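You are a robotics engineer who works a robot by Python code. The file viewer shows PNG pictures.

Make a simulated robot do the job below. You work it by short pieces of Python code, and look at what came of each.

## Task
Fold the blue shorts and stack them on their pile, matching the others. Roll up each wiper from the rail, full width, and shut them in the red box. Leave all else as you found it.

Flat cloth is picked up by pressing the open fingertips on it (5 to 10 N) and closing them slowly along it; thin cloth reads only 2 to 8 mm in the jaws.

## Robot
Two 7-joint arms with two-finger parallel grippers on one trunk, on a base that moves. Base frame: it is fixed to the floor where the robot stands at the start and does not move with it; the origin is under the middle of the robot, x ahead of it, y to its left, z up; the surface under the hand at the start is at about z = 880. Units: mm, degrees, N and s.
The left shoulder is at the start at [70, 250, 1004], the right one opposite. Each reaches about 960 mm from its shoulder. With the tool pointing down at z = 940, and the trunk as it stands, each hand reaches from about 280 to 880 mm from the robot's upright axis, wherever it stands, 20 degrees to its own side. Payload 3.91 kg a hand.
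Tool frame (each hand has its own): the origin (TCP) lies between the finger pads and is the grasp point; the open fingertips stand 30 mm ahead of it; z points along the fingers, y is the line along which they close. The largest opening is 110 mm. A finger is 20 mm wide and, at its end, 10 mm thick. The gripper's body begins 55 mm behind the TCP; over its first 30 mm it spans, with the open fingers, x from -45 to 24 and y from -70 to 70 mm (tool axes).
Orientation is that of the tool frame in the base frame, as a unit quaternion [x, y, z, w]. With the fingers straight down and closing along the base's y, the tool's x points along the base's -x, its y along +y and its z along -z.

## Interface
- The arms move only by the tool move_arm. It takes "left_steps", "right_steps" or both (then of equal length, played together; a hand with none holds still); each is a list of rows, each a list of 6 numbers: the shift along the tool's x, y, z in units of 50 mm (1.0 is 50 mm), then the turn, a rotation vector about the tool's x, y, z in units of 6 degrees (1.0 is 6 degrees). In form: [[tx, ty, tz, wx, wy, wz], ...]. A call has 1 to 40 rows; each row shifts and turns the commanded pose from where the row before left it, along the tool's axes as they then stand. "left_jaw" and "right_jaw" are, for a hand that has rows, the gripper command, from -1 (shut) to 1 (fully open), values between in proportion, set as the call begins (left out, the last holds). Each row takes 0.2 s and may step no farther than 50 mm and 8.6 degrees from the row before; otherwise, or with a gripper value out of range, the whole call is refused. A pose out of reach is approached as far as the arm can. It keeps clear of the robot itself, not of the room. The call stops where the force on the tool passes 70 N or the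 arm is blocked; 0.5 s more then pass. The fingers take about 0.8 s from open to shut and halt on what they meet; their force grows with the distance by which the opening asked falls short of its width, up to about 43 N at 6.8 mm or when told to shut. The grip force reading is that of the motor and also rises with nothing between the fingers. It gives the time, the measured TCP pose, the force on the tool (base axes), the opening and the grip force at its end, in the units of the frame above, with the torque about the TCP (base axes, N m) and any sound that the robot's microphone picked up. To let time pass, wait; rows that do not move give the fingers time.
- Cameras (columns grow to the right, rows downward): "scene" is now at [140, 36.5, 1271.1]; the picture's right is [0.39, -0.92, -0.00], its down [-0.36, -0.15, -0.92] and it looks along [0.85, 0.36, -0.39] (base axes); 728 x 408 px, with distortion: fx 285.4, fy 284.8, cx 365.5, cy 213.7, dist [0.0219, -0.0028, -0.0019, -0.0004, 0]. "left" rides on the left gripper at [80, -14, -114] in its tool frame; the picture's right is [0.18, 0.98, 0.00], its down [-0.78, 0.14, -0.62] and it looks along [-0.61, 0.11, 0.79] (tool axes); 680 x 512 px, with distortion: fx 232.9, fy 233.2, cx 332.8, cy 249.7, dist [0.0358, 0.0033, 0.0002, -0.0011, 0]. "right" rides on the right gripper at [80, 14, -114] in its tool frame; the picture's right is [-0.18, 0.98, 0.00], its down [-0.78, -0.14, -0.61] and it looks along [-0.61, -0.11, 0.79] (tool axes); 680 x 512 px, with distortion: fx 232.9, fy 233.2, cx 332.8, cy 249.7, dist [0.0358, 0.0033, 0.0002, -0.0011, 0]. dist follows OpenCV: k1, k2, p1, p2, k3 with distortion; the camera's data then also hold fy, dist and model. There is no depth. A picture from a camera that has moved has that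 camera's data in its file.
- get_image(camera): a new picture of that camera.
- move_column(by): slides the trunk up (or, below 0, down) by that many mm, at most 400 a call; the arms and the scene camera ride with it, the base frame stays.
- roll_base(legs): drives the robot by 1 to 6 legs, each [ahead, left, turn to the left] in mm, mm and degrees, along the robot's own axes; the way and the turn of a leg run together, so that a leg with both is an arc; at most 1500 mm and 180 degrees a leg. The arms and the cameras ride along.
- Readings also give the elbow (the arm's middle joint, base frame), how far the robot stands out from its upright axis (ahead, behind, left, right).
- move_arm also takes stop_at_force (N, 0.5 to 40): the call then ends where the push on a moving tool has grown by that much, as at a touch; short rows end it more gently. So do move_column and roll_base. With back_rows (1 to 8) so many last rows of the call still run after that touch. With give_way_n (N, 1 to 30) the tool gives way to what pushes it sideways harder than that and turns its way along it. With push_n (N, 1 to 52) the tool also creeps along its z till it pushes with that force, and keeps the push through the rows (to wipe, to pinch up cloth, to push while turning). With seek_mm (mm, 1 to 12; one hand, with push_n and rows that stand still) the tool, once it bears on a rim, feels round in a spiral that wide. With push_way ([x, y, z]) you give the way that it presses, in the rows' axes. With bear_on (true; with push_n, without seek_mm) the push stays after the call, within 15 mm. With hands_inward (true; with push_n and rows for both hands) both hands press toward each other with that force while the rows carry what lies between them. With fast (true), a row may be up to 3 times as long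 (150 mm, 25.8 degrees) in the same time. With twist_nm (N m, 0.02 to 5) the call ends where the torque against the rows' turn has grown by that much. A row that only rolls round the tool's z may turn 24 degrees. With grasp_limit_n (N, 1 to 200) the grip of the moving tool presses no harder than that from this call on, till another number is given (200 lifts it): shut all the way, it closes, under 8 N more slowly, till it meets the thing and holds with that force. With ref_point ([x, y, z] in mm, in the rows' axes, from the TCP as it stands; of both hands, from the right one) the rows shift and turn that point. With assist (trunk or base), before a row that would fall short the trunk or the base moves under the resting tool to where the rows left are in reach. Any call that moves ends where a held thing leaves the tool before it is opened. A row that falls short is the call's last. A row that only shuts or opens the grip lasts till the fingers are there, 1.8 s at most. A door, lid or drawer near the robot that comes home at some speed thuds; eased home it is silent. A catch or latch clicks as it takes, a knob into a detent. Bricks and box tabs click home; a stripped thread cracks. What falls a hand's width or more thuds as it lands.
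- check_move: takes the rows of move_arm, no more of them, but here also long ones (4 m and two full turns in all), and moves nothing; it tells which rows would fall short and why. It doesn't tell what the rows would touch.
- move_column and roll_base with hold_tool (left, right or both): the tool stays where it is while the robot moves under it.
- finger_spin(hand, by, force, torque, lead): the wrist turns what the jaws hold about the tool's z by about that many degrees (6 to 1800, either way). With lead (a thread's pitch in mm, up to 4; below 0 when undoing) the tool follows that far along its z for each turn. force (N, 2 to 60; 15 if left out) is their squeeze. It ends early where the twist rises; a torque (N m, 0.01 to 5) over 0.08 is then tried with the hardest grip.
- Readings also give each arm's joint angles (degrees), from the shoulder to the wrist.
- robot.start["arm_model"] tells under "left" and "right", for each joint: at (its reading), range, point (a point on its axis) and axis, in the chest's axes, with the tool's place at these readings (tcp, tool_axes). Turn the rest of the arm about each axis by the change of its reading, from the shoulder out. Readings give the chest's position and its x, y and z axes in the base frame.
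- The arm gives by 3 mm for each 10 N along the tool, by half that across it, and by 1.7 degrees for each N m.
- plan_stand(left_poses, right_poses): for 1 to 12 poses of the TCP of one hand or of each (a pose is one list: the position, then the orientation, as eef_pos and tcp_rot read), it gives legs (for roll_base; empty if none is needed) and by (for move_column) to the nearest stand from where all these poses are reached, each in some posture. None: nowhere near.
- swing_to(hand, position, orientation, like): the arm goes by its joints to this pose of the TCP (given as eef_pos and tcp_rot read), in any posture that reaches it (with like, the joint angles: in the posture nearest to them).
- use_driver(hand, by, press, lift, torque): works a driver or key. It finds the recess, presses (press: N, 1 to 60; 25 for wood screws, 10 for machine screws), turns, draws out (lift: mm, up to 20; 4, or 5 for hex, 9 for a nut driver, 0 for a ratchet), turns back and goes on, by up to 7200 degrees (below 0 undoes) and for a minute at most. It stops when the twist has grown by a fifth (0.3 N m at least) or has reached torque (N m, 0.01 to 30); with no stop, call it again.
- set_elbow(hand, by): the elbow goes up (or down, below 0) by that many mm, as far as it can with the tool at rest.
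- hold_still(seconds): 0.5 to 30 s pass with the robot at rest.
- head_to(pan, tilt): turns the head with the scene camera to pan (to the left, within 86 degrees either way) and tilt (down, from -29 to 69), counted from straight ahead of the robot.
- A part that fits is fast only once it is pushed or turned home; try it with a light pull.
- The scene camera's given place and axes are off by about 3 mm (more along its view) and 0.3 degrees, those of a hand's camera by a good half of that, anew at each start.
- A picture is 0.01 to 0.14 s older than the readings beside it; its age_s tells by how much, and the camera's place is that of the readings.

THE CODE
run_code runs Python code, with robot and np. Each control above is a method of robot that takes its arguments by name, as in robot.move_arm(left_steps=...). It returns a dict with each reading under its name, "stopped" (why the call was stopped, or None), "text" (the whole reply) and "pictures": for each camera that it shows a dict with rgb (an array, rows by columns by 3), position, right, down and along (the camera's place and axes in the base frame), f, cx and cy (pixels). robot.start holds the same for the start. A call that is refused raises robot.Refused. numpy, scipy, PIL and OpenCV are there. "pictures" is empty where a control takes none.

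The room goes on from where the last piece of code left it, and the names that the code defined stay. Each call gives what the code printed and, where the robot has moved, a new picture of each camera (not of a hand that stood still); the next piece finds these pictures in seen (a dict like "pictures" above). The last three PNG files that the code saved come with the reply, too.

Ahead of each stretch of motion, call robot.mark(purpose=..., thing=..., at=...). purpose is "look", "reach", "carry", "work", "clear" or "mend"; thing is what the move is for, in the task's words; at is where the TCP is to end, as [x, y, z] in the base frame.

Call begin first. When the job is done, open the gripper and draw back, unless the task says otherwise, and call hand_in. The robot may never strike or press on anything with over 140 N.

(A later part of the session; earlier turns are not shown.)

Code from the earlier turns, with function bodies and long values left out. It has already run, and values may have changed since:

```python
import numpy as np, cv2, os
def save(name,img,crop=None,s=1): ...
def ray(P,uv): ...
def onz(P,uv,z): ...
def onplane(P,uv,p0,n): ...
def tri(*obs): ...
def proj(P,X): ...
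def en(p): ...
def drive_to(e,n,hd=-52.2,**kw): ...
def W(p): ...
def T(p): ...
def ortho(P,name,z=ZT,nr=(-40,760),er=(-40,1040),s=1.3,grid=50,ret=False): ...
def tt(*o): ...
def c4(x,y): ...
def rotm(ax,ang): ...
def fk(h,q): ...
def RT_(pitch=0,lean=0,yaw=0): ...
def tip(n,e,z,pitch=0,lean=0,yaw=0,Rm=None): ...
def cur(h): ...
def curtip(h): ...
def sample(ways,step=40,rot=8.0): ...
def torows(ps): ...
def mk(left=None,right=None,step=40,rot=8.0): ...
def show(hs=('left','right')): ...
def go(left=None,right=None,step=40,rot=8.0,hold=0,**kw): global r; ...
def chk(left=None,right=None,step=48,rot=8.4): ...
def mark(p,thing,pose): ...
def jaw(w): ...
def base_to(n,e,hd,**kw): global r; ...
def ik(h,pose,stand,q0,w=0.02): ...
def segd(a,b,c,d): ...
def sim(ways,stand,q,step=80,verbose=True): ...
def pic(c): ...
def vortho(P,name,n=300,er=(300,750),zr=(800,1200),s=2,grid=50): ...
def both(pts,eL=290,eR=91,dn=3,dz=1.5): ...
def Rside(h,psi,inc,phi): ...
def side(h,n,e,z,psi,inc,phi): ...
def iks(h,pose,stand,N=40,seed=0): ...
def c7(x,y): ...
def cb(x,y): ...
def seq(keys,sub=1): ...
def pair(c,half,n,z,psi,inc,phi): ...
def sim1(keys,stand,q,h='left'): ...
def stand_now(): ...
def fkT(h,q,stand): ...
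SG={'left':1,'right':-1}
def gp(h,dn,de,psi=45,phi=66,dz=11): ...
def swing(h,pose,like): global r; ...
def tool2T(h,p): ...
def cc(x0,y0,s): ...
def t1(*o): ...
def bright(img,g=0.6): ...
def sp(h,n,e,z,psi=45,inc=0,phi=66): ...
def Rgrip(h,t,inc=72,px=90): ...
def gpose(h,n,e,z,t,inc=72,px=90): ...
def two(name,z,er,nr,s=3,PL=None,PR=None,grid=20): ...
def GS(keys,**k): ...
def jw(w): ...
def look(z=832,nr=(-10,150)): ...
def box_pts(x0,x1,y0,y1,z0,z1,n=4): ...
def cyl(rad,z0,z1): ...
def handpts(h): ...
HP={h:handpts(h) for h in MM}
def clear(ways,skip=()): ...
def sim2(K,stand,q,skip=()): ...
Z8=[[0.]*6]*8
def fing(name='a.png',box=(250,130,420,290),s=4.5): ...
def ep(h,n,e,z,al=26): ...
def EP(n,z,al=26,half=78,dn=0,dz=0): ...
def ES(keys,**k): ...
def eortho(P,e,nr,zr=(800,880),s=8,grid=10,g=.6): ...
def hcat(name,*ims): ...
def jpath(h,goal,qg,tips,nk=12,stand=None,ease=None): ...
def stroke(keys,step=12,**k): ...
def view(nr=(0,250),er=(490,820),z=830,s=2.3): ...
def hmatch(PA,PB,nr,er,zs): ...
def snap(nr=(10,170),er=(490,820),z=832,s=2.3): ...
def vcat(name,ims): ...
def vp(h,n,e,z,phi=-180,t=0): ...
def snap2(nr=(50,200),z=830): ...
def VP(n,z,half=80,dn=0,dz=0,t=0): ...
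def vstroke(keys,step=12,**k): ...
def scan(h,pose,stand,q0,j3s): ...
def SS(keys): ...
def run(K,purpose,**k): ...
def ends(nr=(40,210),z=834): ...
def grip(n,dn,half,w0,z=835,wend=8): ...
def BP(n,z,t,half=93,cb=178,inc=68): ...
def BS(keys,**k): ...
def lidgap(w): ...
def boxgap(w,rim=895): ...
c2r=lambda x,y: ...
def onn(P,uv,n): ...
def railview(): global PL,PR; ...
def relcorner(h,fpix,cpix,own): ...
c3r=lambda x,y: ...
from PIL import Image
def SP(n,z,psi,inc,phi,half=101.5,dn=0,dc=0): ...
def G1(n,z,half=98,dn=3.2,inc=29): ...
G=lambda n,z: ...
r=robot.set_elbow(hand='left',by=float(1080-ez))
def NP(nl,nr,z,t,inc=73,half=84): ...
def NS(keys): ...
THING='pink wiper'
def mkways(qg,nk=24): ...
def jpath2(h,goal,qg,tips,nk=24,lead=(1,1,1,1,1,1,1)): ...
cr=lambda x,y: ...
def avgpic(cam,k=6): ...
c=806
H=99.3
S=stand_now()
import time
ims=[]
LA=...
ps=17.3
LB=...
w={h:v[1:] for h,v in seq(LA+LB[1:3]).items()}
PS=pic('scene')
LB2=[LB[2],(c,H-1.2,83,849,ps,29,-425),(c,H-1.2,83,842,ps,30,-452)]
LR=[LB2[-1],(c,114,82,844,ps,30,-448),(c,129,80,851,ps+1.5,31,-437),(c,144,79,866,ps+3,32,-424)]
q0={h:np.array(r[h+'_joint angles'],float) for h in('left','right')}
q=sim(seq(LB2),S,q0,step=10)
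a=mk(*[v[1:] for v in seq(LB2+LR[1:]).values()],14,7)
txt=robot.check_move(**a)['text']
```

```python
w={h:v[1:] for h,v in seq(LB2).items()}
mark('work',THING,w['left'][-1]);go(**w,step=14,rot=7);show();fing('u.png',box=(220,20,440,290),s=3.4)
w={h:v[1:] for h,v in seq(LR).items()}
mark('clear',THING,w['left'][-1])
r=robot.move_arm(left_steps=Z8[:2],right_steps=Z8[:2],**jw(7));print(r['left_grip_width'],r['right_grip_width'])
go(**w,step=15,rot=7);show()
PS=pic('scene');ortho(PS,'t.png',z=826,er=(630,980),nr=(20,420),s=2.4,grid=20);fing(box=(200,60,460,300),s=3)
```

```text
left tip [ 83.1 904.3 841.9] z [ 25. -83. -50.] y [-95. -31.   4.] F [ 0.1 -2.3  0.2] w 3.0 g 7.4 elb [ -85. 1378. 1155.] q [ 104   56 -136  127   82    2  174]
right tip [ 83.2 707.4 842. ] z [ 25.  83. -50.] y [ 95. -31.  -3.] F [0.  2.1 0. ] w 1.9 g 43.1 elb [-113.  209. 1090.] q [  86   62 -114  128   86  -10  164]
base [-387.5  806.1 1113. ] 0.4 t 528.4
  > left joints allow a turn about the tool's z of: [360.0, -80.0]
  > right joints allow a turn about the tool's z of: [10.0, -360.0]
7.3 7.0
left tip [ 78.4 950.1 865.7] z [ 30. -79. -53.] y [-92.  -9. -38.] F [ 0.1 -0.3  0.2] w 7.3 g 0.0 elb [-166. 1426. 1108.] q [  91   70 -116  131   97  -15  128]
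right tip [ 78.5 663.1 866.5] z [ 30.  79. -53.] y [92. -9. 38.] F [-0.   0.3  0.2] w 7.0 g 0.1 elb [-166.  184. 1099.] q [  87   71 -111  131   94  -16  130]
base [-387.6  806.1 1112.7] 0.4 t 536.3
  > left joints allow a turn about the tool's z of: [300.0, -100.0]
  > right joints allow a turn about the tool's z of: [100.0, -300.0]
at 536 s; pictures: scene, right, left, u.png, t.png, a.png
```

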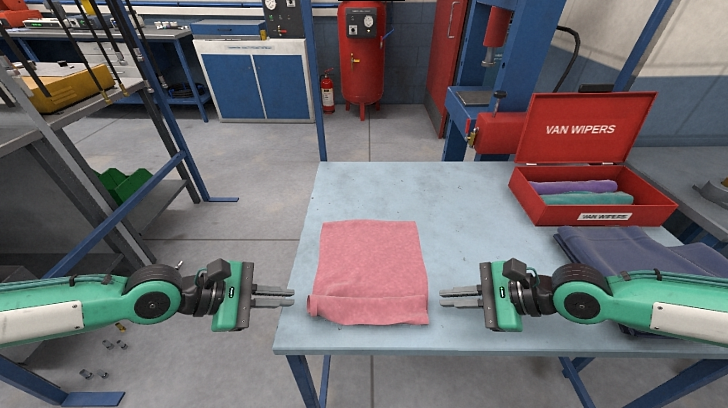

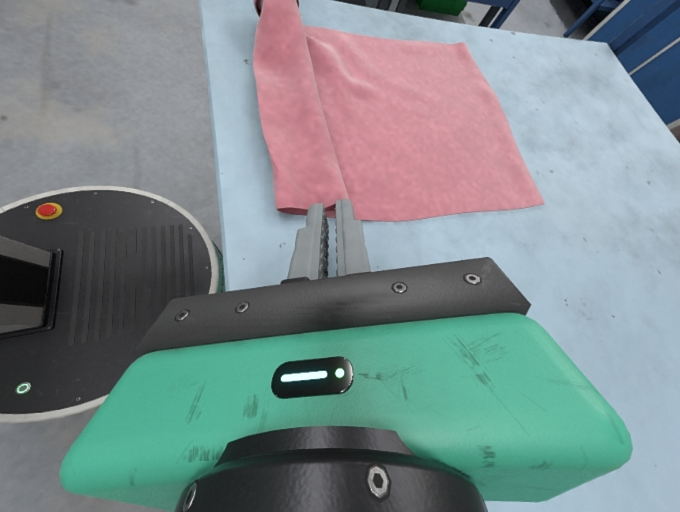

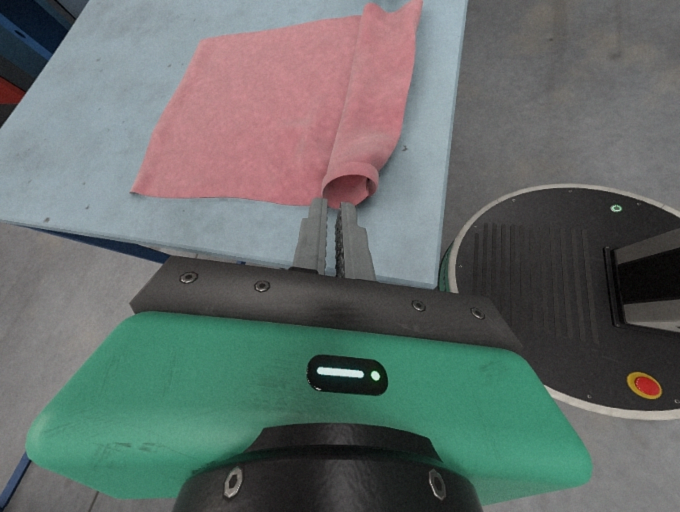

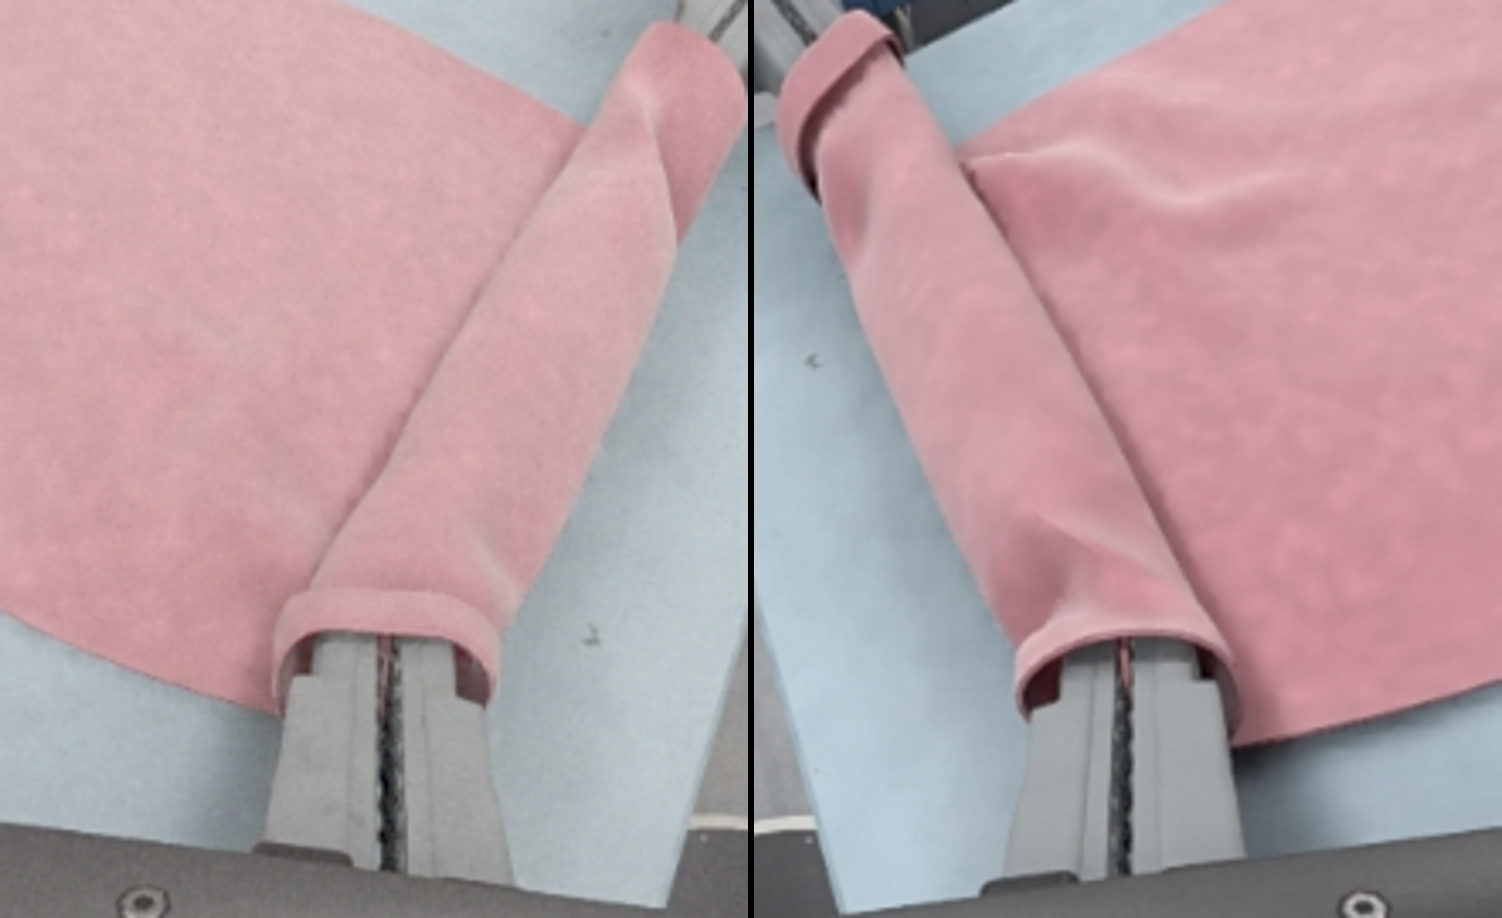

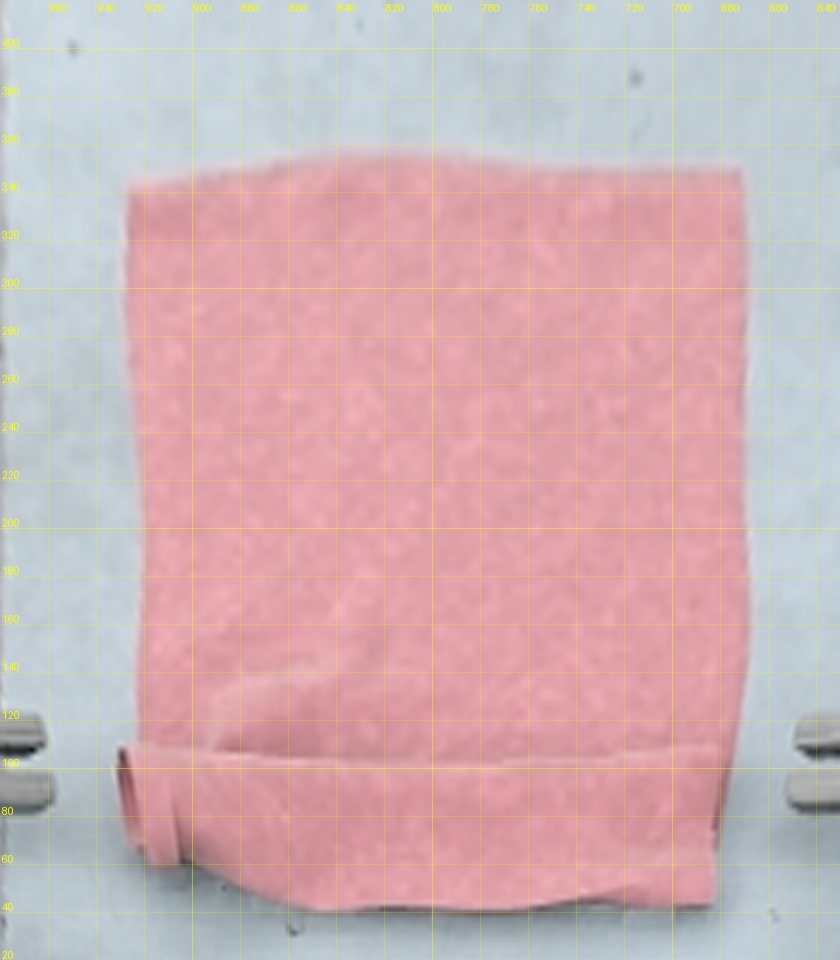

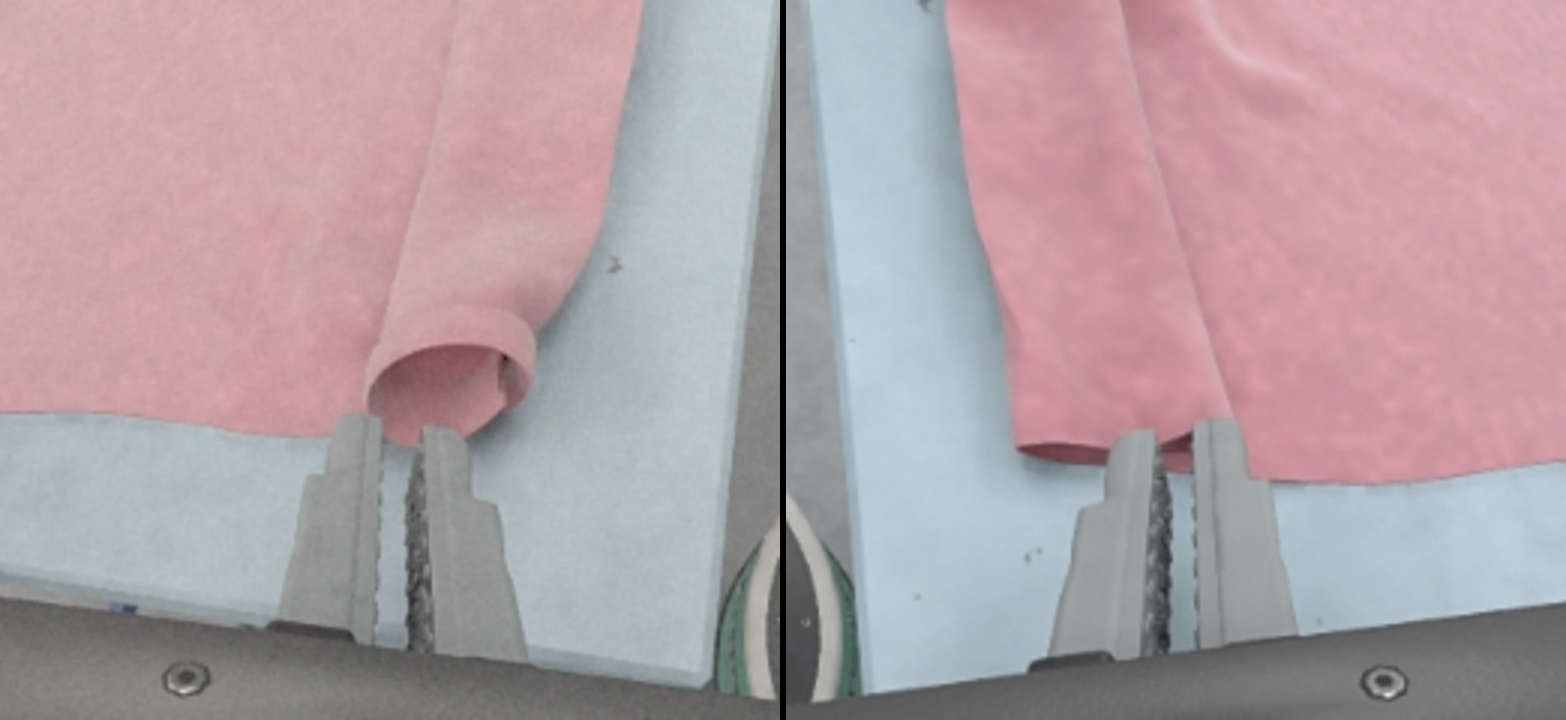

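```python
show()
S=stand_now();q0={h:np.array(r[h+'_joint angles'],float) for h in('left','right')}
c=803
for v in([(84,880,16,32,-405,140),(86,900,8,31,-365,130)],[(84,884,14,32,-400,138),(86,903,7,31,-350,130)],[(84,886,18,32,-385,138),(86,903,8,31,-345,130)],[(84,890,12,33,-395,136),(86,905,5,31,-345,128)]):
    KU=[(78.5,866,20.3,32,-424,144,0,3.5)]+[k+(0,3) for k in v]+[(86,912,1,31,-285,120,1,3),(82,908,0,31,-200,114,3,2),(79,888,0,30,-125,108,4,1),(77,868,0,30,-90,104,4,0)]
    q=q0;print(v)
    for i in (1,2): q=sim(SS(KU[i-1:i+1]),S,q,step=12)
    q=sim(SS(KU[2:]),S,q,step=20)
clear(SS(KU))
```

```text
left tip [ 78.4 950.1 865.7] z [ 30. -79. -53.] y [-92.  -9. -38.] F [ 0.1 -0.3  0.2] w 7.3 g 0.0 elb [-166. 1426. 1108.] q [  91   70 -116  131   97  -15  128]
right tip [ 78.5 663.1 866.5] z [ 30.  79. -53.] y [92. -9. 38.] F [-0.   0.3  0.2] w 7.0 g 0.1 elb [-166.  184. 1099.] q [  87   71 -111  131   94  -16  130]
base [-387.6  806.1 1112.7] 0.4 t 536.3
  > left joints allow a turn about the tool's z of: [300.0, -100.0]
  > right joints allow a turn about the tool's z of: [100.0, -300.0]
[(84, 880, 16, 32, -405, 140), (86, 900, 8, 31, -365, 130)]
err 0.0 clear 293 ('left', array([  86,   69, -106,  128,  111,  -21,   95]), array([-164., 1423., 1096.])) ('right', array([  83,   70, -104,  128,  108,  -22,   97]), array([-162.,  186., 1091.]))
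err 0.0 clear 280 ('left', array([ 78,  68, -93, 124, 121, -32,  43]), array([-155., 1418., 1077.])) ('right', array([ 76,  68, -91, 125, 120, -32,  44]), array([-152.,  191., 1073.]))
err 48.8 clear 231 ('left', array([ 113,   49, -143,  119,    9,   23, -117]), array([ -65., 1350., 1207.])) ('right', array([ 113,   52, -143,  121,    5,   22, -115]), array([ -71.,  250., 1201.]))
[(84, 884, 14, 32, -400, 138), (86, 903, 7, 31, -350, 130)]
err 0.0 clear 291 ('left', array([  84,   69, -103,  127,  114,  -24,   86]), array([-162., 1422., 1093.])) ('right', array([  82,   70, -101,  127,  112,  -24,   88]), array([-160.,  187., 1087.]))
err 0.0 clear 280 ('left', array([ 76,  67, -90, 124, 122, -34,  27]), array([-155., 1418., 1072.])) ('right', array([ 74,  68, -89, 124, 120, -34,  29]), array([-152.,  192., 1069.]))
err 48.7 clear 231 ('left', array([ 113,   49, -143,  119,    9,   23, -117]), array([ -65., 1350., 1207.])) ('right', array([ 113,   52, -143,  121,    5,   22, -115]), array([ -71.,  250., 1201.]))
[(84, 886, 18, 32, -385, 138), (86, 903, 8, 31, -345, 130)]
err 0.0 clear 287 ('left', array([  87,   70, -107,  129,  105,  -20,   82]), array([-165., 1424., 1100.])) ('right', array([  85,   71, -105,  130,  102,  -21,   85]), array([-162.,  185., 1095.]))
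err 0.0 clear 280 ('left', array([ 77,  68, -92, 124, 121, -32,  24]), array([-156., 1418., 1076.])) ('right', array([ 76,  69, -91, 125, 120, -32,  25]), array([-153.,  191., 1073.]))
err 49.6 clear 231 ('left', array([ 113,   49, -143,  119,    9,   23, -117]), array([ -65., 1350., 1207.])) ('right', array([ 113,   52, -144,  121,    5,   22, -115]), array([ -71.,  250., 1201.]))
[(84, 890, 12, 33, -395, 136), (86, 905, 5, 31, -345, 128)]
err 0.0 clear 286 ('left', array([  84,   68, -102,  126,  115,  -27,   80]), array([-158., 1421., 1094.])) ('right', array([  82,   69, -100,  127,  113,  -27,   82]), array([-155.,  188., 1088.]))
err 0.0 clear 277 ('left', array([ 75,  67, -89, 123, 123, -36,  20]), array([-151., 1415., 1069.])) ('right', array([ 74,  67, -87, 123, 122, -36,  22]), array([-148.,  194., 1066.]))
err 49.9 clear 231 ('left', array([ 113,   49, -143,  119,    9,   23, -117]), array([ -65., 1350., 1207.])) ('right', array([ 113,   52, -144,  121,    5,   22, -115]), array([ -71.,  250., 1201.]))
{'table': (42, 'right', 0, 61), 'hands': 291}
at 536 s; pictures: none, as the robot has not moved
```

```python
res=[]
for psi in(18,21,24,27):
  for inc in(12,17,22):
    KU=[(78.5,866,20.3,32,-424,144,0,3.5),(84,898,psi,inc,-405,140,0,3),(86,915,psi*.5,inc+3,-350,130,0,3),(86,918,1,26,-285,120,1,3),(82,910,0,30,-200,114,3,2),(79,888,0,30,-125,108,4,1),(77,868,0,30,-90,104,4,0)]
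    qa=sim(SS(KU[:2]),S,q0,step=10,verbose=False);qb=sim(SS(KU[1:3]),S,qa,step=15,verbose=False);qc=sim(SS(KU[2:]),S,qb,step=30,verbose=False)
    print(psi,inc,[(qq['left'][[2,4,5,6]].round().astype(int).tolist(),qq['right'][[2,4,5,6]].round().astype(int).tolist()) for qq in(qa,qb,qc)])
```

```text
18 12 [([-67, 147, -19, 50], [-64, 145, -19, 52]), ([-58, 134, -33, 10], [-55, 132, -33, 11]), ([-144, 10, 23, -118], [-144, 6, 22, -115])]
18 17 [([-80, 138, -17, 62], [-78, 136, -17, 64]), ([-69, 130, -32, 16], [-67, 129, -32, 17]), ([-144, 10, 23, -118], [-144, 6, 22, -115])]
18 22 [([-92, 127, -17, 76], [-91, 125, -17, 78]), ([-80, 125, -32, 23], [-78, 124, -32, 24]), ([-144, 10, 23, -118], [-144, 6, 22, -115])]
21 12 [([-65, 143, -15, 54], [-62, 141, -15, 56]), ([-55, 131, -32, 13], [-52, 129, -32, 14]), ([-144, 10, 23, -118], [-144, 6, 22, -115])]
21 17 [([-81, 133, -13, 68], [-79, 131, -13, 70]), ([-68, 128, -31, 19], [-66, 126, -30, 20]), ([-144, 10, 23, -118], [-144, 6, 22, -115])]
21 22 [([-96, 120, -13, 84], [-95, 117, -13, 87]), ([-81, 124, -30, 25], [-79, 122, -30, 26]), ([-144, 10, 23, -118], [-144, 6, 22, -115])]
24 12 [([-63, 136, -11, 60], [-61, 134, -11, 63]), ([-52, 127, -31, 16], [-49, 126, -31, 17]), ([-144, 10, 23, -118], [-144, 6, 22, -115])]
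24 17 [([-83, 125, -9, 76], [-82, 122, -9, 79]), ([-67, 125, -29, 21], [-65, 124, -29, 22]), ([-144, 10, 23, -118], [-144, 6, 22, -115])]
24 22 [([-104, 108, -8, 97], [-103, 104, -8, 101]), ([-83, 122, -28, 27], [-82, 121, -27, 28]), ([-144, 10, 23, -118], [-144, 6, 22, -115])]
27 12 [([-64, 126, -7, 71], [-62, 123, -7, 74]), ([-48, 123, -31, 20], [-45, 121, -31, 21]), ([-144, 9, 23, -118], [-144, 6, 22, -115])]
27 17 [([-124, 79, 6, 126], [-116, 81, 3, 123]), ([-147, 35, 19, 121], [-147, 34, 19, 121]), ([-101, -49, 32, -67], [-102, -49, 31, -67])]
27 22 [([-109, 75, -5, 131], [-104, 71, -7, 135]), ([-81, 119, -27, 31], [-80, 117, -26, 32]), ([-144, 9, 23, -118], [-144, 6, 22, -115])]
at 536 s; pictures: none, as the robot has not moved
```

```python
goal=SP(77,868,0,30,-90,104,4,0)
cands={}
for l6 in(1.5,2.5,4):
  for l5 in(.6,1):
    for l3 in (.4,1):
        ways={h:jpath2(h,goal[h],[66,64,-90,122,-60,31,-60],[(86,c+3+SG[h]*138,912),(86,c+3+SG[h]*124,925),(82,c+2+SG[h]*113,908)],lead=(l3,1,l3,1,l5,l6,1.1)) for h in('left','right')}
        w0={h:[cur(h)]+ways[h] for h in ways};cands[(l6,l5,l3)]=ways
        qq=sim(w0,S,q0,step=15,verbose=False);print(l6,l5,l3,len(mk(ways['left'],ways['right'],40,16)['left_steps']),[qq[h].round().astype(int).tolist() for h in qq],end=' ');clear(w0)
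```

```text
1.5 0.6 0.4 23 [[77, 61, -97, 119, -51, 33, -65], [73, 64, -92, 121, -54, 34, -63]] {'table': (-1, 'right', 31, 60), 'hands': 330}
1.5 0.6 1 23 [[74, 61, -93, 119, -53, 34, -63], [69, 64, -88, 121, -56, 35, -61]] {'table': (-5, 'right', 31, 60), 'hands': 332}
1.5 1 0.4 23 [[77, 61, -97, 119, -51, 33, -65], [73, 64, -93, 121, -54, 34, -63]] {'table': (14, 'right', 30, 60), 'hands': 322}
1.5 1 1 22 [[73, 62, -93, 119, -54, 35, -63], [70, 64, -89, 121, -56, 35, -61]] {'table': (10, 'right', 29, 60), 'hands': 327}
2.5 0.6 0.4 23 [[81, 61, -101, 119, -48, 32, -67], [76, 64, -97, 121, -52, 33, -65]] {'table': (-14, 'right', 30, 60), 'hands': 330}
2.5 0.6 1 23 [[81, 61, -102, 119, -48, 31, -68], [75, 64, -96, 121, -52, 33, -64]] {'table': (-19, 'right', 31, 60), 'hands': 332}
2.5 1 0.4 23 [[78, 61, -99, 119, -50, 32, -66], [75, 64, -95, 121, -53, 33, -64]] {'table': (3, 'right', 30, 60), 'hands': 322}
2.5 1 1 22 [[77, 61, -97, 119, -51, 33, -65], [73, 64, -93, 121, -54, 34, -63]] {'table': (-1, 'right', 29, 60), 'hands': 328}
4 0.6 0.4 23 [[81, 61, -102, 119, -48, 32, -68], [77, 64, -98, 121, -51, 32, -65]] {'table': (-19, 'right', 31, 60), 'hands': 330}
4 0.6 1 23 [[82, 61, -103, 119, -47, 31, -69], [77, 64, -98, 121, -51, 32, -65]] {'table': (-19, 'right', 34, 61), 'hands': 331}
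4 1 0.4 23 [[79, 61, -99, 119, -49, 32, -66], [76, 64, -96, 121, -52, 33, -64]] {'table': (-5, 'right', 29, 60), 'hands': 322}
4 1 1 23 [[78, 61, -99, 119, -50, 32, -66], [75, 64, -95, 121, -53, 33, -64]] {'table': (-9, 'right', 29, 60), 'hands': 328}
at 536 s; pictures: none, as the robot has not moved
```

```python
ways={h:jpath2(h,goal[h],[66,64,-90,122,-60,31,-60],[(86,c+3+SG[h]*138,918),(86,c+3+SG[h]*124,945),(82,c+2+SG[h]*113,918)],lead=(.5,1,.5,1,1,1.6,1.1)) for h in('left','right')}
w0={h:[cur(h)]+ways[h] for h in ways};qq=sim(w0,S,q0,step=15);clear(w0)
a=mk(ways['left'],ways['right'],40,16);txt=robot.check_move(**a)['text'];print(len(a['left_steps']),txt)
ps_=sample(w0,15,6);zmin=min((p+HP[h]@Rm.T)[:,2].min() for h in ps_ for p,Rm in ps_[h]);print(zmin)
if 'every row' in txt and min(qq['left'][5],qq['right'][5])>20 and zmin>840:
    mark('reach',THING,goal['left'])
    go(**ways,step=40,rot=16,fast=True,hold=1,**jw(80));show()
    ends(nr=(15,155),z=830)
```

```text
err 0.0 clear 231 ('left', array([ 76,  61, -96, 119, -51,  33, -65]), array([-119., 1398., 1063.])) ('right', array([ 73,  64, -93, 121, -54,  34, -63]), array([-127.,  206., 1056.]))
{'table': (28, 'right', 29, 60), 'hands': 324}
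23 every row is in reach
847.0133684345715
left tip [ 81.9 907.5 867.9] z [ -0. -87. -50.] y [-100.    0.    0.] F [-0.2 -1.2 -1.7] w 79.7 g 0.2 elb [-125. 1400. 1050.] q [ 72  62 -91 120 -54  35 -62]
right tip [ 73.2 698.6 867.9] z [  0.  87. -50.] y [100.  -0.  -1.] F [ 0.3 -0.3  0.3] w 79.7 g 0.1 elb [-131.  205. 1053.] q [ 72  64 -92 122 -54  34 -62]
base [-387.5  806.1 1113.2] 0.4 t 542.2
  > left joints allow a turn about the tool's z of: [120.0, -290.0]
  > right joints allow a turn about the tool's z of: [290.0, -120.0]
at 542 s; pictures: scene, right, left, t.png
```

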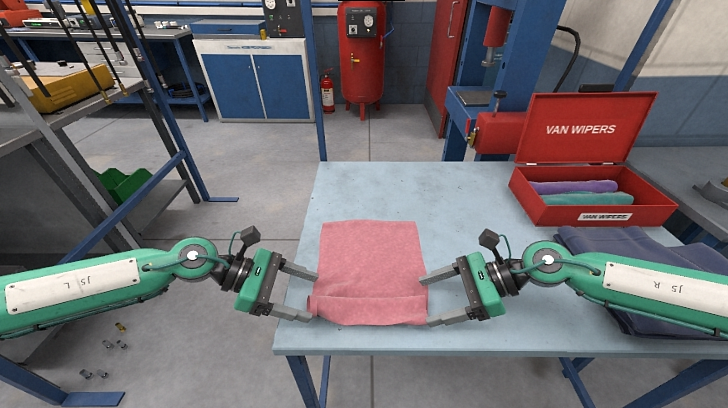

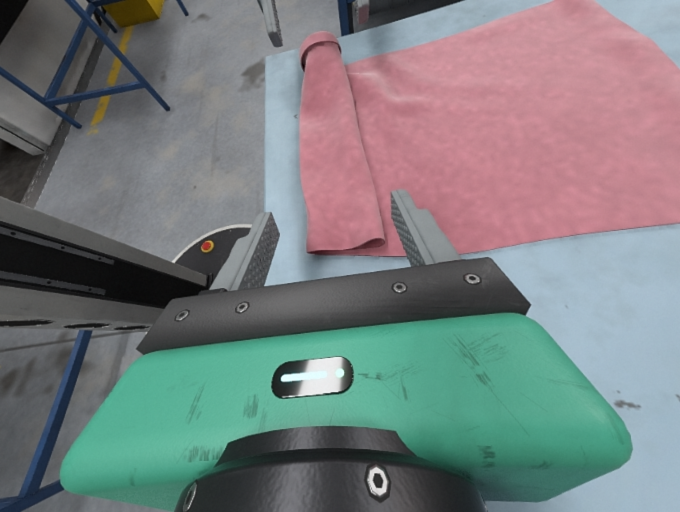

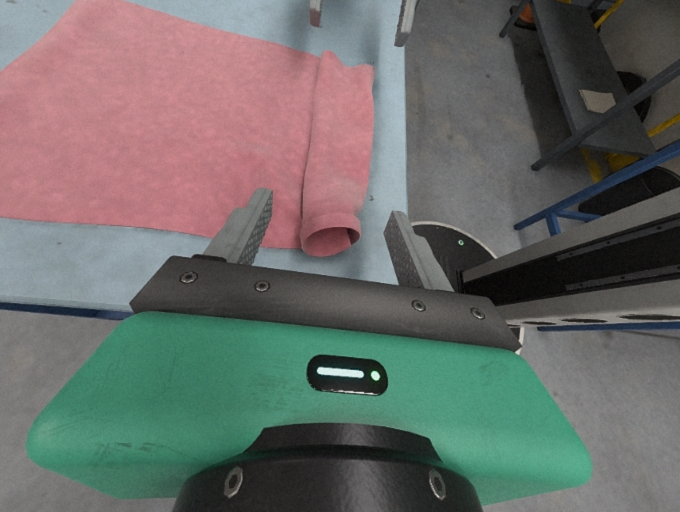

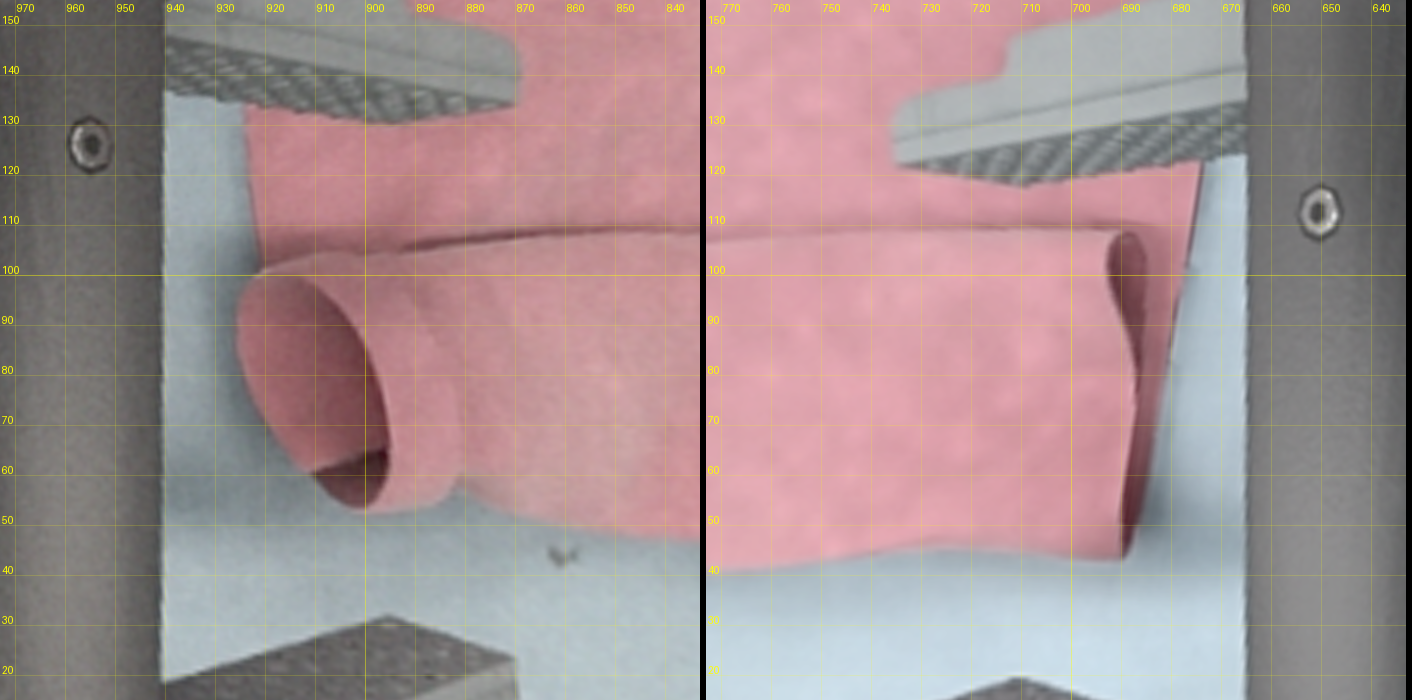

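```python
c=801.5
G=lambda n,z,dn=2.5:G1(n,z,half=93.5,dn=dn,inc=30)
mark('reach',THING,G(78,834)['left'][0])
go(**G(77.5,833.5,1.5),step=10);print(r['left_ft_force'],r['right_ft_force'])
mark('work',THING,G(52,837)['left'][0])
go(**G(73,833.5),step=8,**jw(58))
go(**G(65,834),step=9,**jw(40))
go(**G(57,835),step=8,**jw(22))
PS=pic('scene');save('b.png',bright(PS['rgb']),(260,200,480,360),5);fing(box=(220,20,440,290),s=3.4)
show()
```

```text
[-1.2, -0.5, -1.4] [-0.1, -0.7, 0.5]
left tip [ 59.5 895.5 835. ] z [  0. -87. -50.] y [-100.   -0.   -0.] F [-0.2 -1.1 -1.5] w 19.7 g 0.4 elb [-124. 1397. 1036.] q [ 69  61 -93 122 -60  30 -62]
right tip [ 53.9 707.6 835.1] z [  0.  87. -50.] y [100.  -0.   0.] F [ 0.5 -0.4  0.4] w 22.4 g 0.0 elb [-130.  207. 1040.] q [ 68  63 -94 123 -59  30 -62]
base [-387.5  806.1 1113.2] 0.4 t 546.0
  > left joints allow a turn about the tool's z of: [120.0, -310.0]
  > right joints allow a turn about the tool's z of: [300.0, -120.0]
at 546 s; pictures: scene, right, left, b.png, a.png
```

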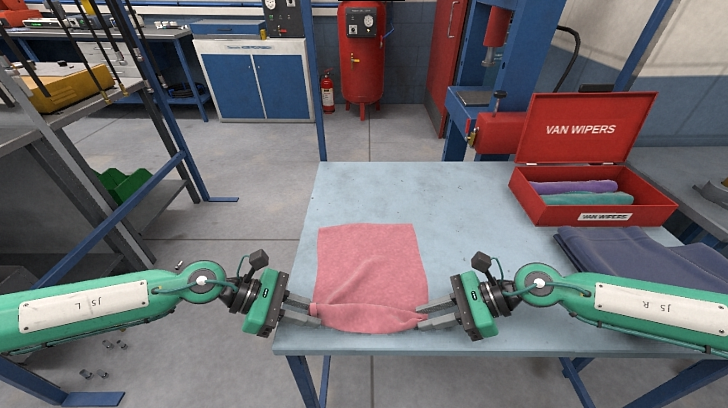

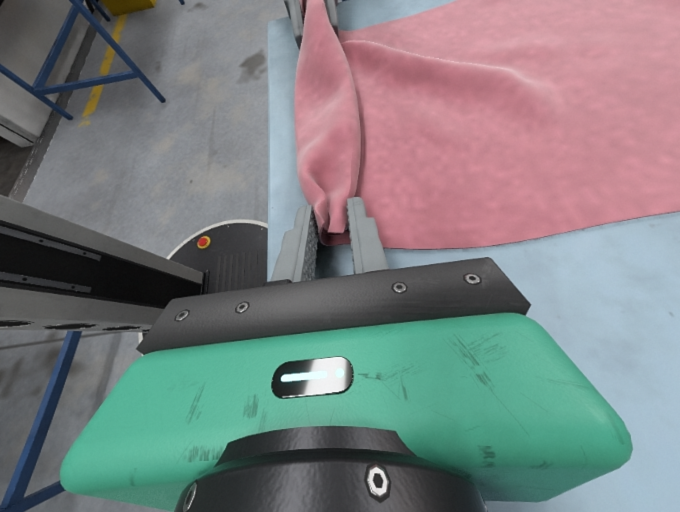

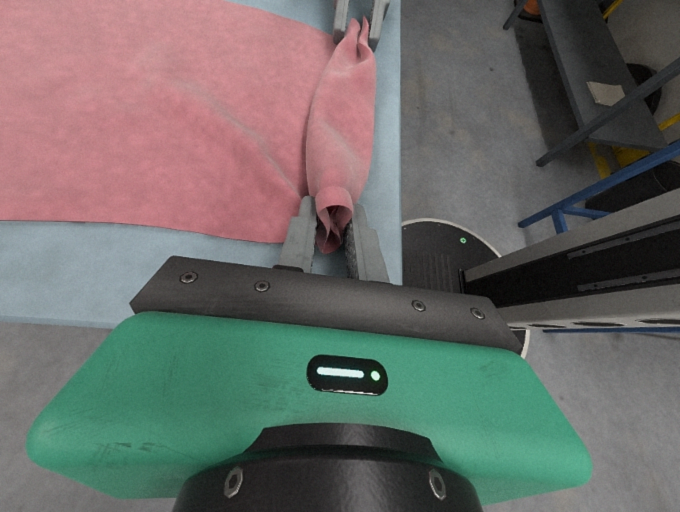

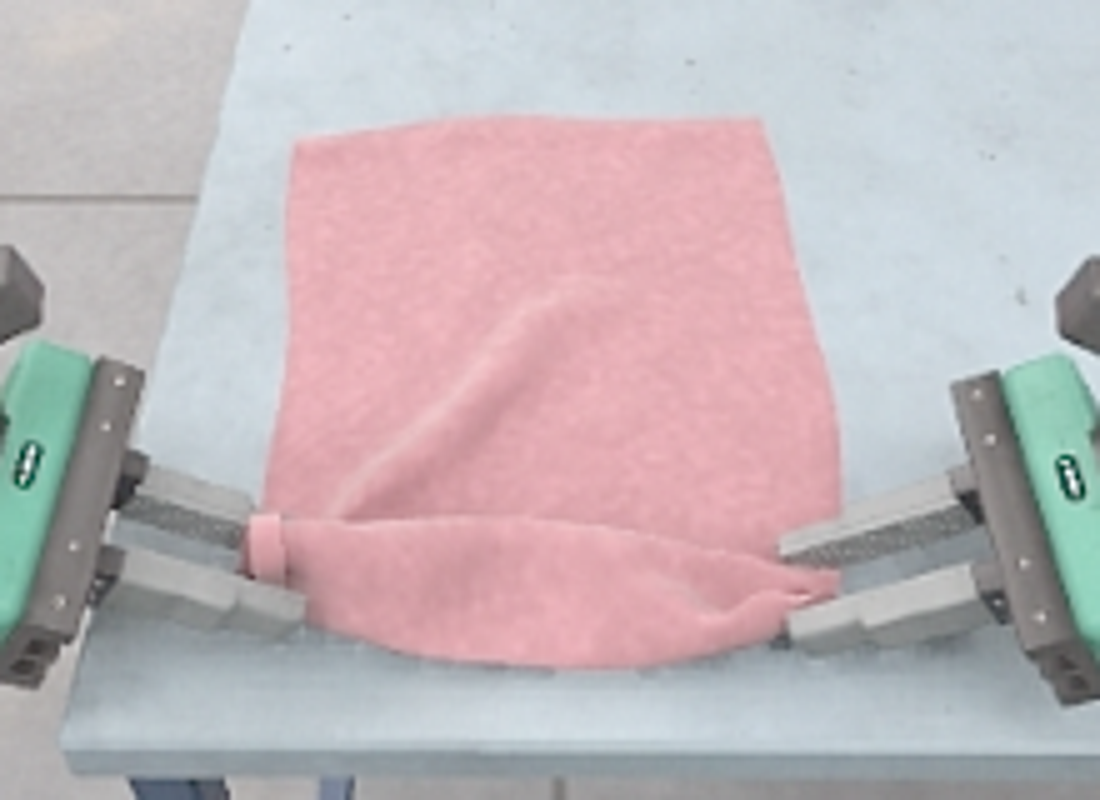

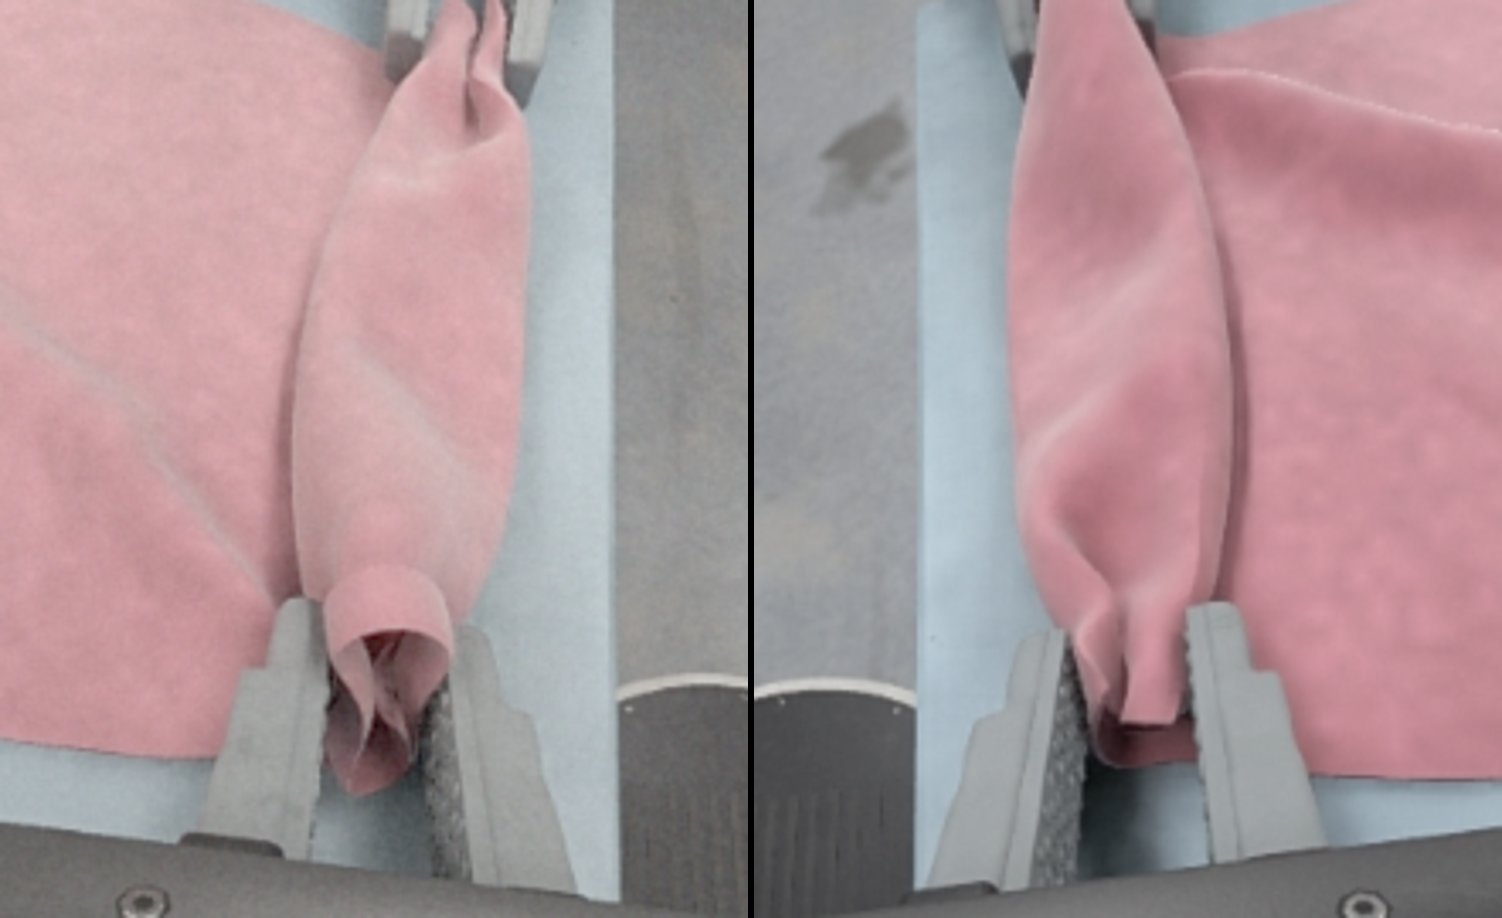

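```python
go(**G(52,837),step=4,hold=2,left_jaw=-1,right_jaw=-1)
KW=[(52,837,0,30,-90,93.5,2.5,0),(70,868,0,24,-125,94.5,2,-1),(105,900,0,15,-195,95,1,-2),(128,916,0,10,-260,95,0,-2),(132,910,3,13,-320,95.5,0,-2),(122,886,10,21,-380,96,0,-2),(112,864,16,27,-412,96,0,-2),(104,846,18.5,30,-448,96,0,-2)]
w=SS(KW);clear(w);q0={h:np.array(r[h+'_joint angles'],float) for h in('left','right')};sim(w,stand_now(),q0,step=20)
run(KW[:4],'work',step=20,rot=8.3);show()
PS=pic('scene');save('b.png',bright(PS['rgb']),(260,180,480,340),5);fing(box=(220,20,440,290),s=3.4)
```

```text
{'table': (10, 'right', 29, 65), 'hands': 272}
err 0.0 clear 206 ('left', array([ 100,   54, -131,  124,   82,    0,  172]), array([ -75., 1371., 1146.])) ('right', array([ 109,   51, -143,  125,   84,    8,  172]), array([ -62.,  252., 1186.]))
left tip [128.1 893.7 916.4] z [ -0. -98. -18.] y [99. -3. 17.] F [-0.2 -4.3 -0.6] w 4.3 g 43.7 elb [ -86. 1381. 1096.] q [  88   57 -112  110    4   35   57]
right tip [128.8 705.3 914.6] z [ -0.  99. -17.] y [-99.  -3. -17.] F [0.4 1.6 0.3] w 4.3 g 43.1 elb [ -89.  224. 1098.] q [  88   59 -113  110    4   36   56]
base [-387.5  806.1 1111.8] 0.4 t 551.9
  > left joints allow a turn about the tool's z of: [280.0, -140.0]
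  > right joints allow a turn about the tool's z of: [140.0, -280.0]
at 552 s; pictures: scene, right, left, b.png, a.png
```

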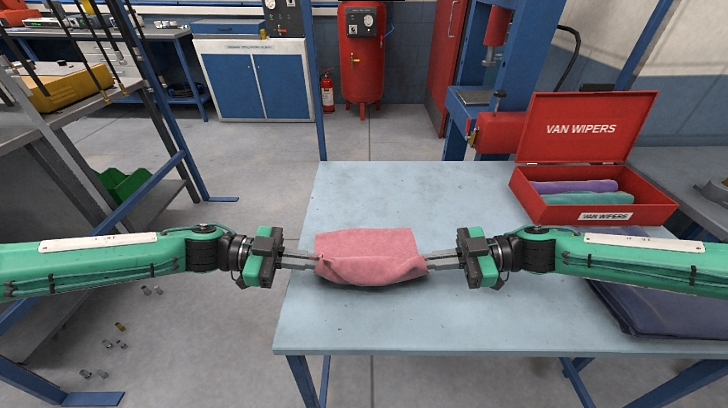

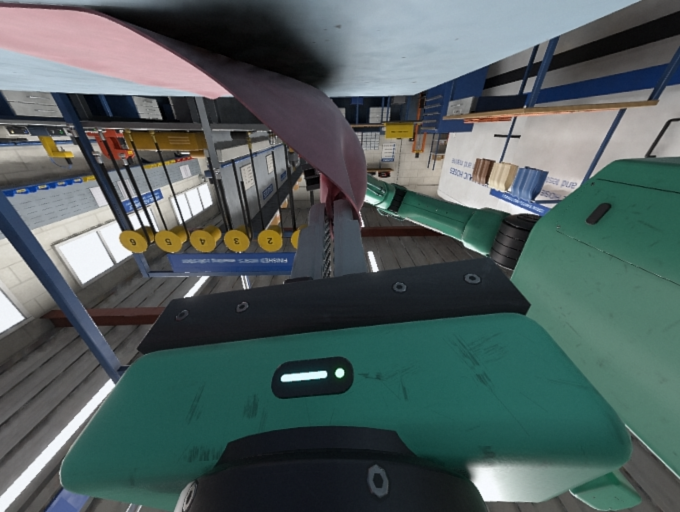

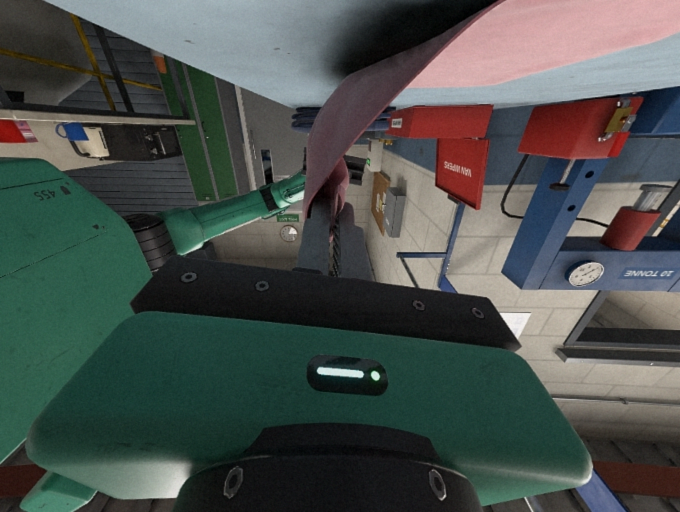

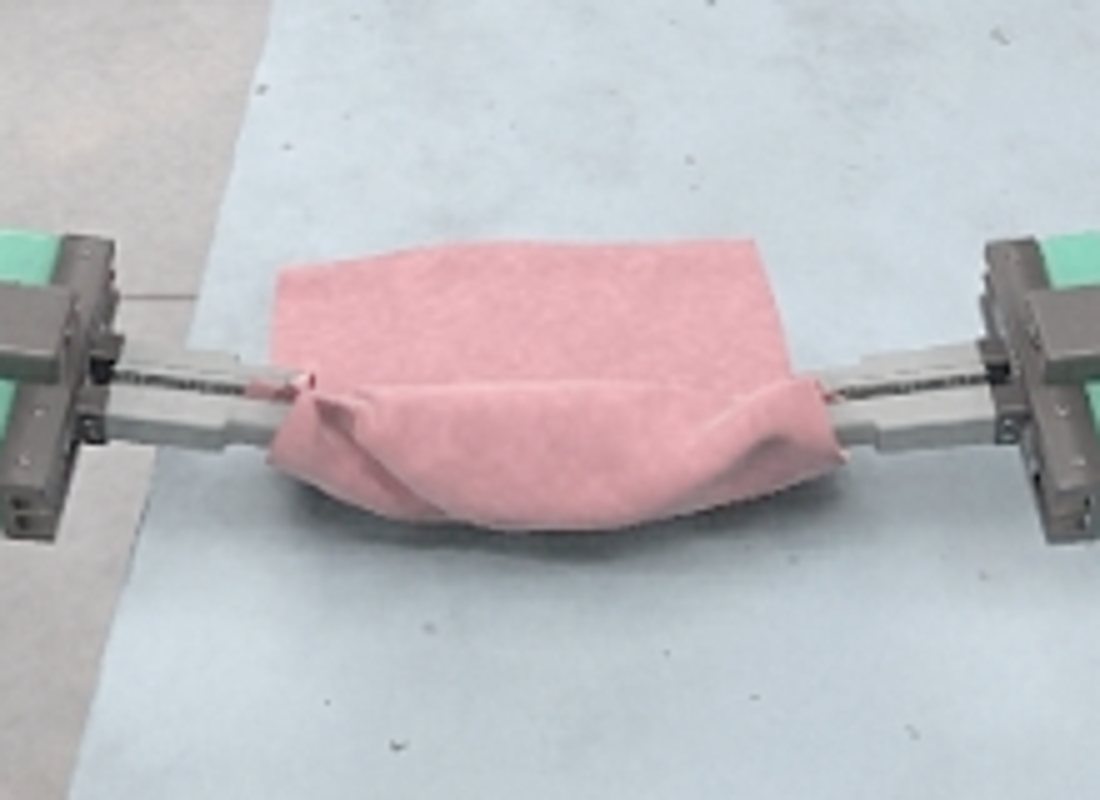

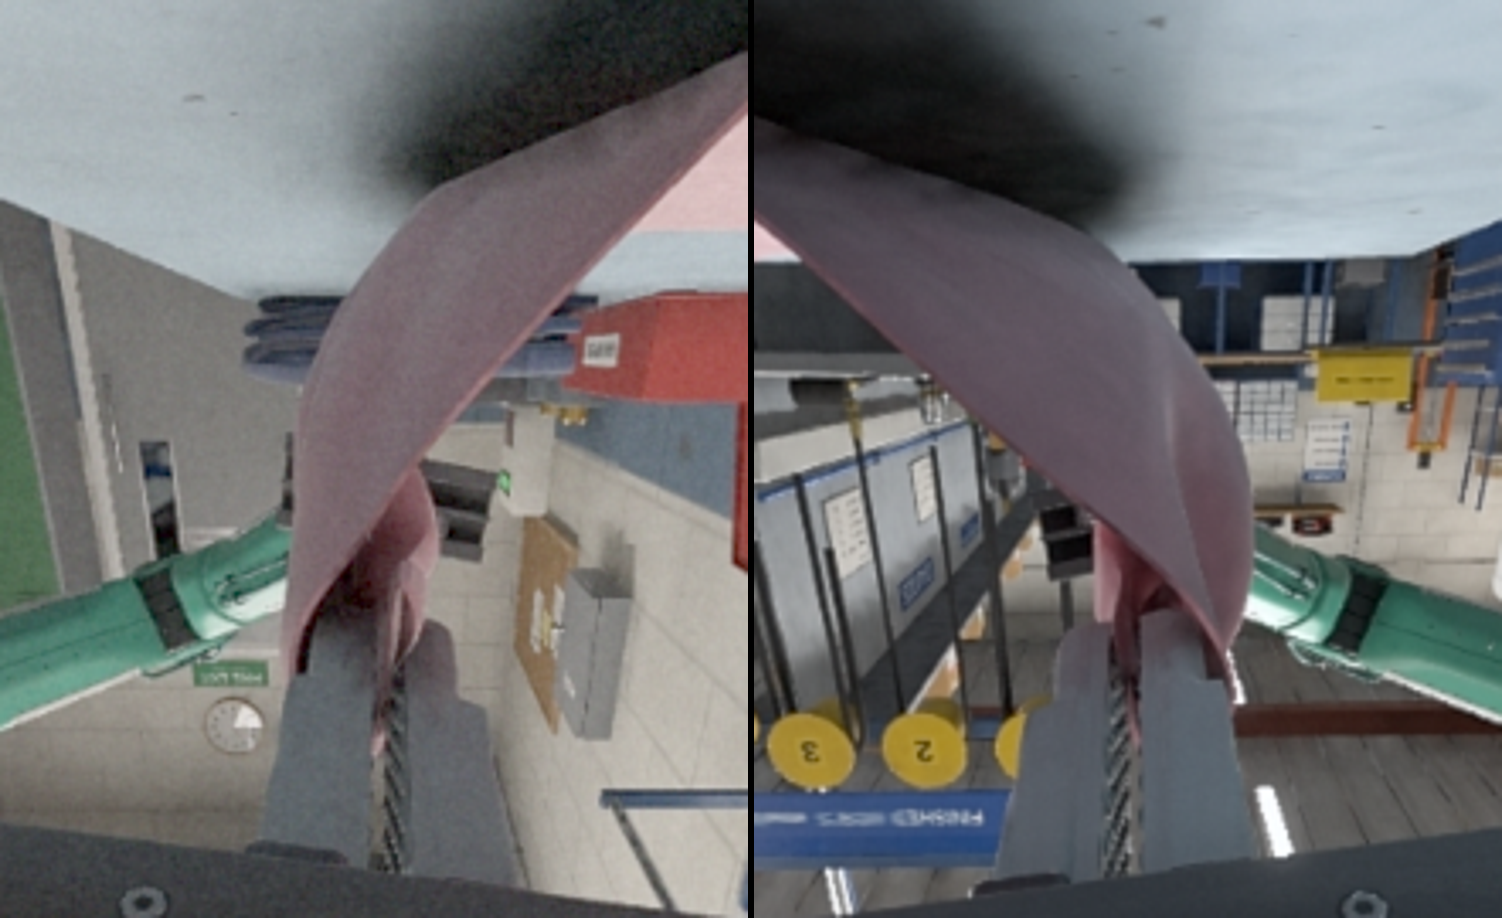

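```python
KW2=[KW[3],(132,910,3,13,-320,95,0,-2),(122,886,10,21,-380,95,0,-2),(112,864,16,27,-412,95,-1,-2),(104,846,18.5,30,-448,95,-2,-2)]
chk(**{h:v[1:] for h,v in SS(KW2).items()})
run(KW2,'work',step=18,rot=8.3);show()
PS=pic('scene');save('b.png',bright(PS['rgb']),(260,200,480,360),5);fing(box=(220,20,440,290),s=3.4)
```

```text
every row is in reach
left tip [102.1 895.2 845.8] z [ 28. -82. -50.] y [-95. -30.  -3.] F [ 0.4 -3.9  0.5] w 4.1 g 43.4 elb [ -91. 1385. 1116.] q [  94   58 -122  125   81   -5  170]
right tip [105.9 704.7 846.6] z [ 27.  82. -50.] y [ 95. -30.   3.] F [-0.4  3.5 -0.1] w 4.3 g 42.8 elb [ -62.  253. 1189.] q [ 110   51 -144  125   85    8  172]
base [-387.5  806.1 1112.7] 0.4 t 557.4
  > left joints allow a turn about the tool's z of: [360.0, -10.0]
  > right joints allow a turn about the tool's z of: [0.0, -360.0]
at 557 s; pictures: scene, right, left, b.png, a.png
```

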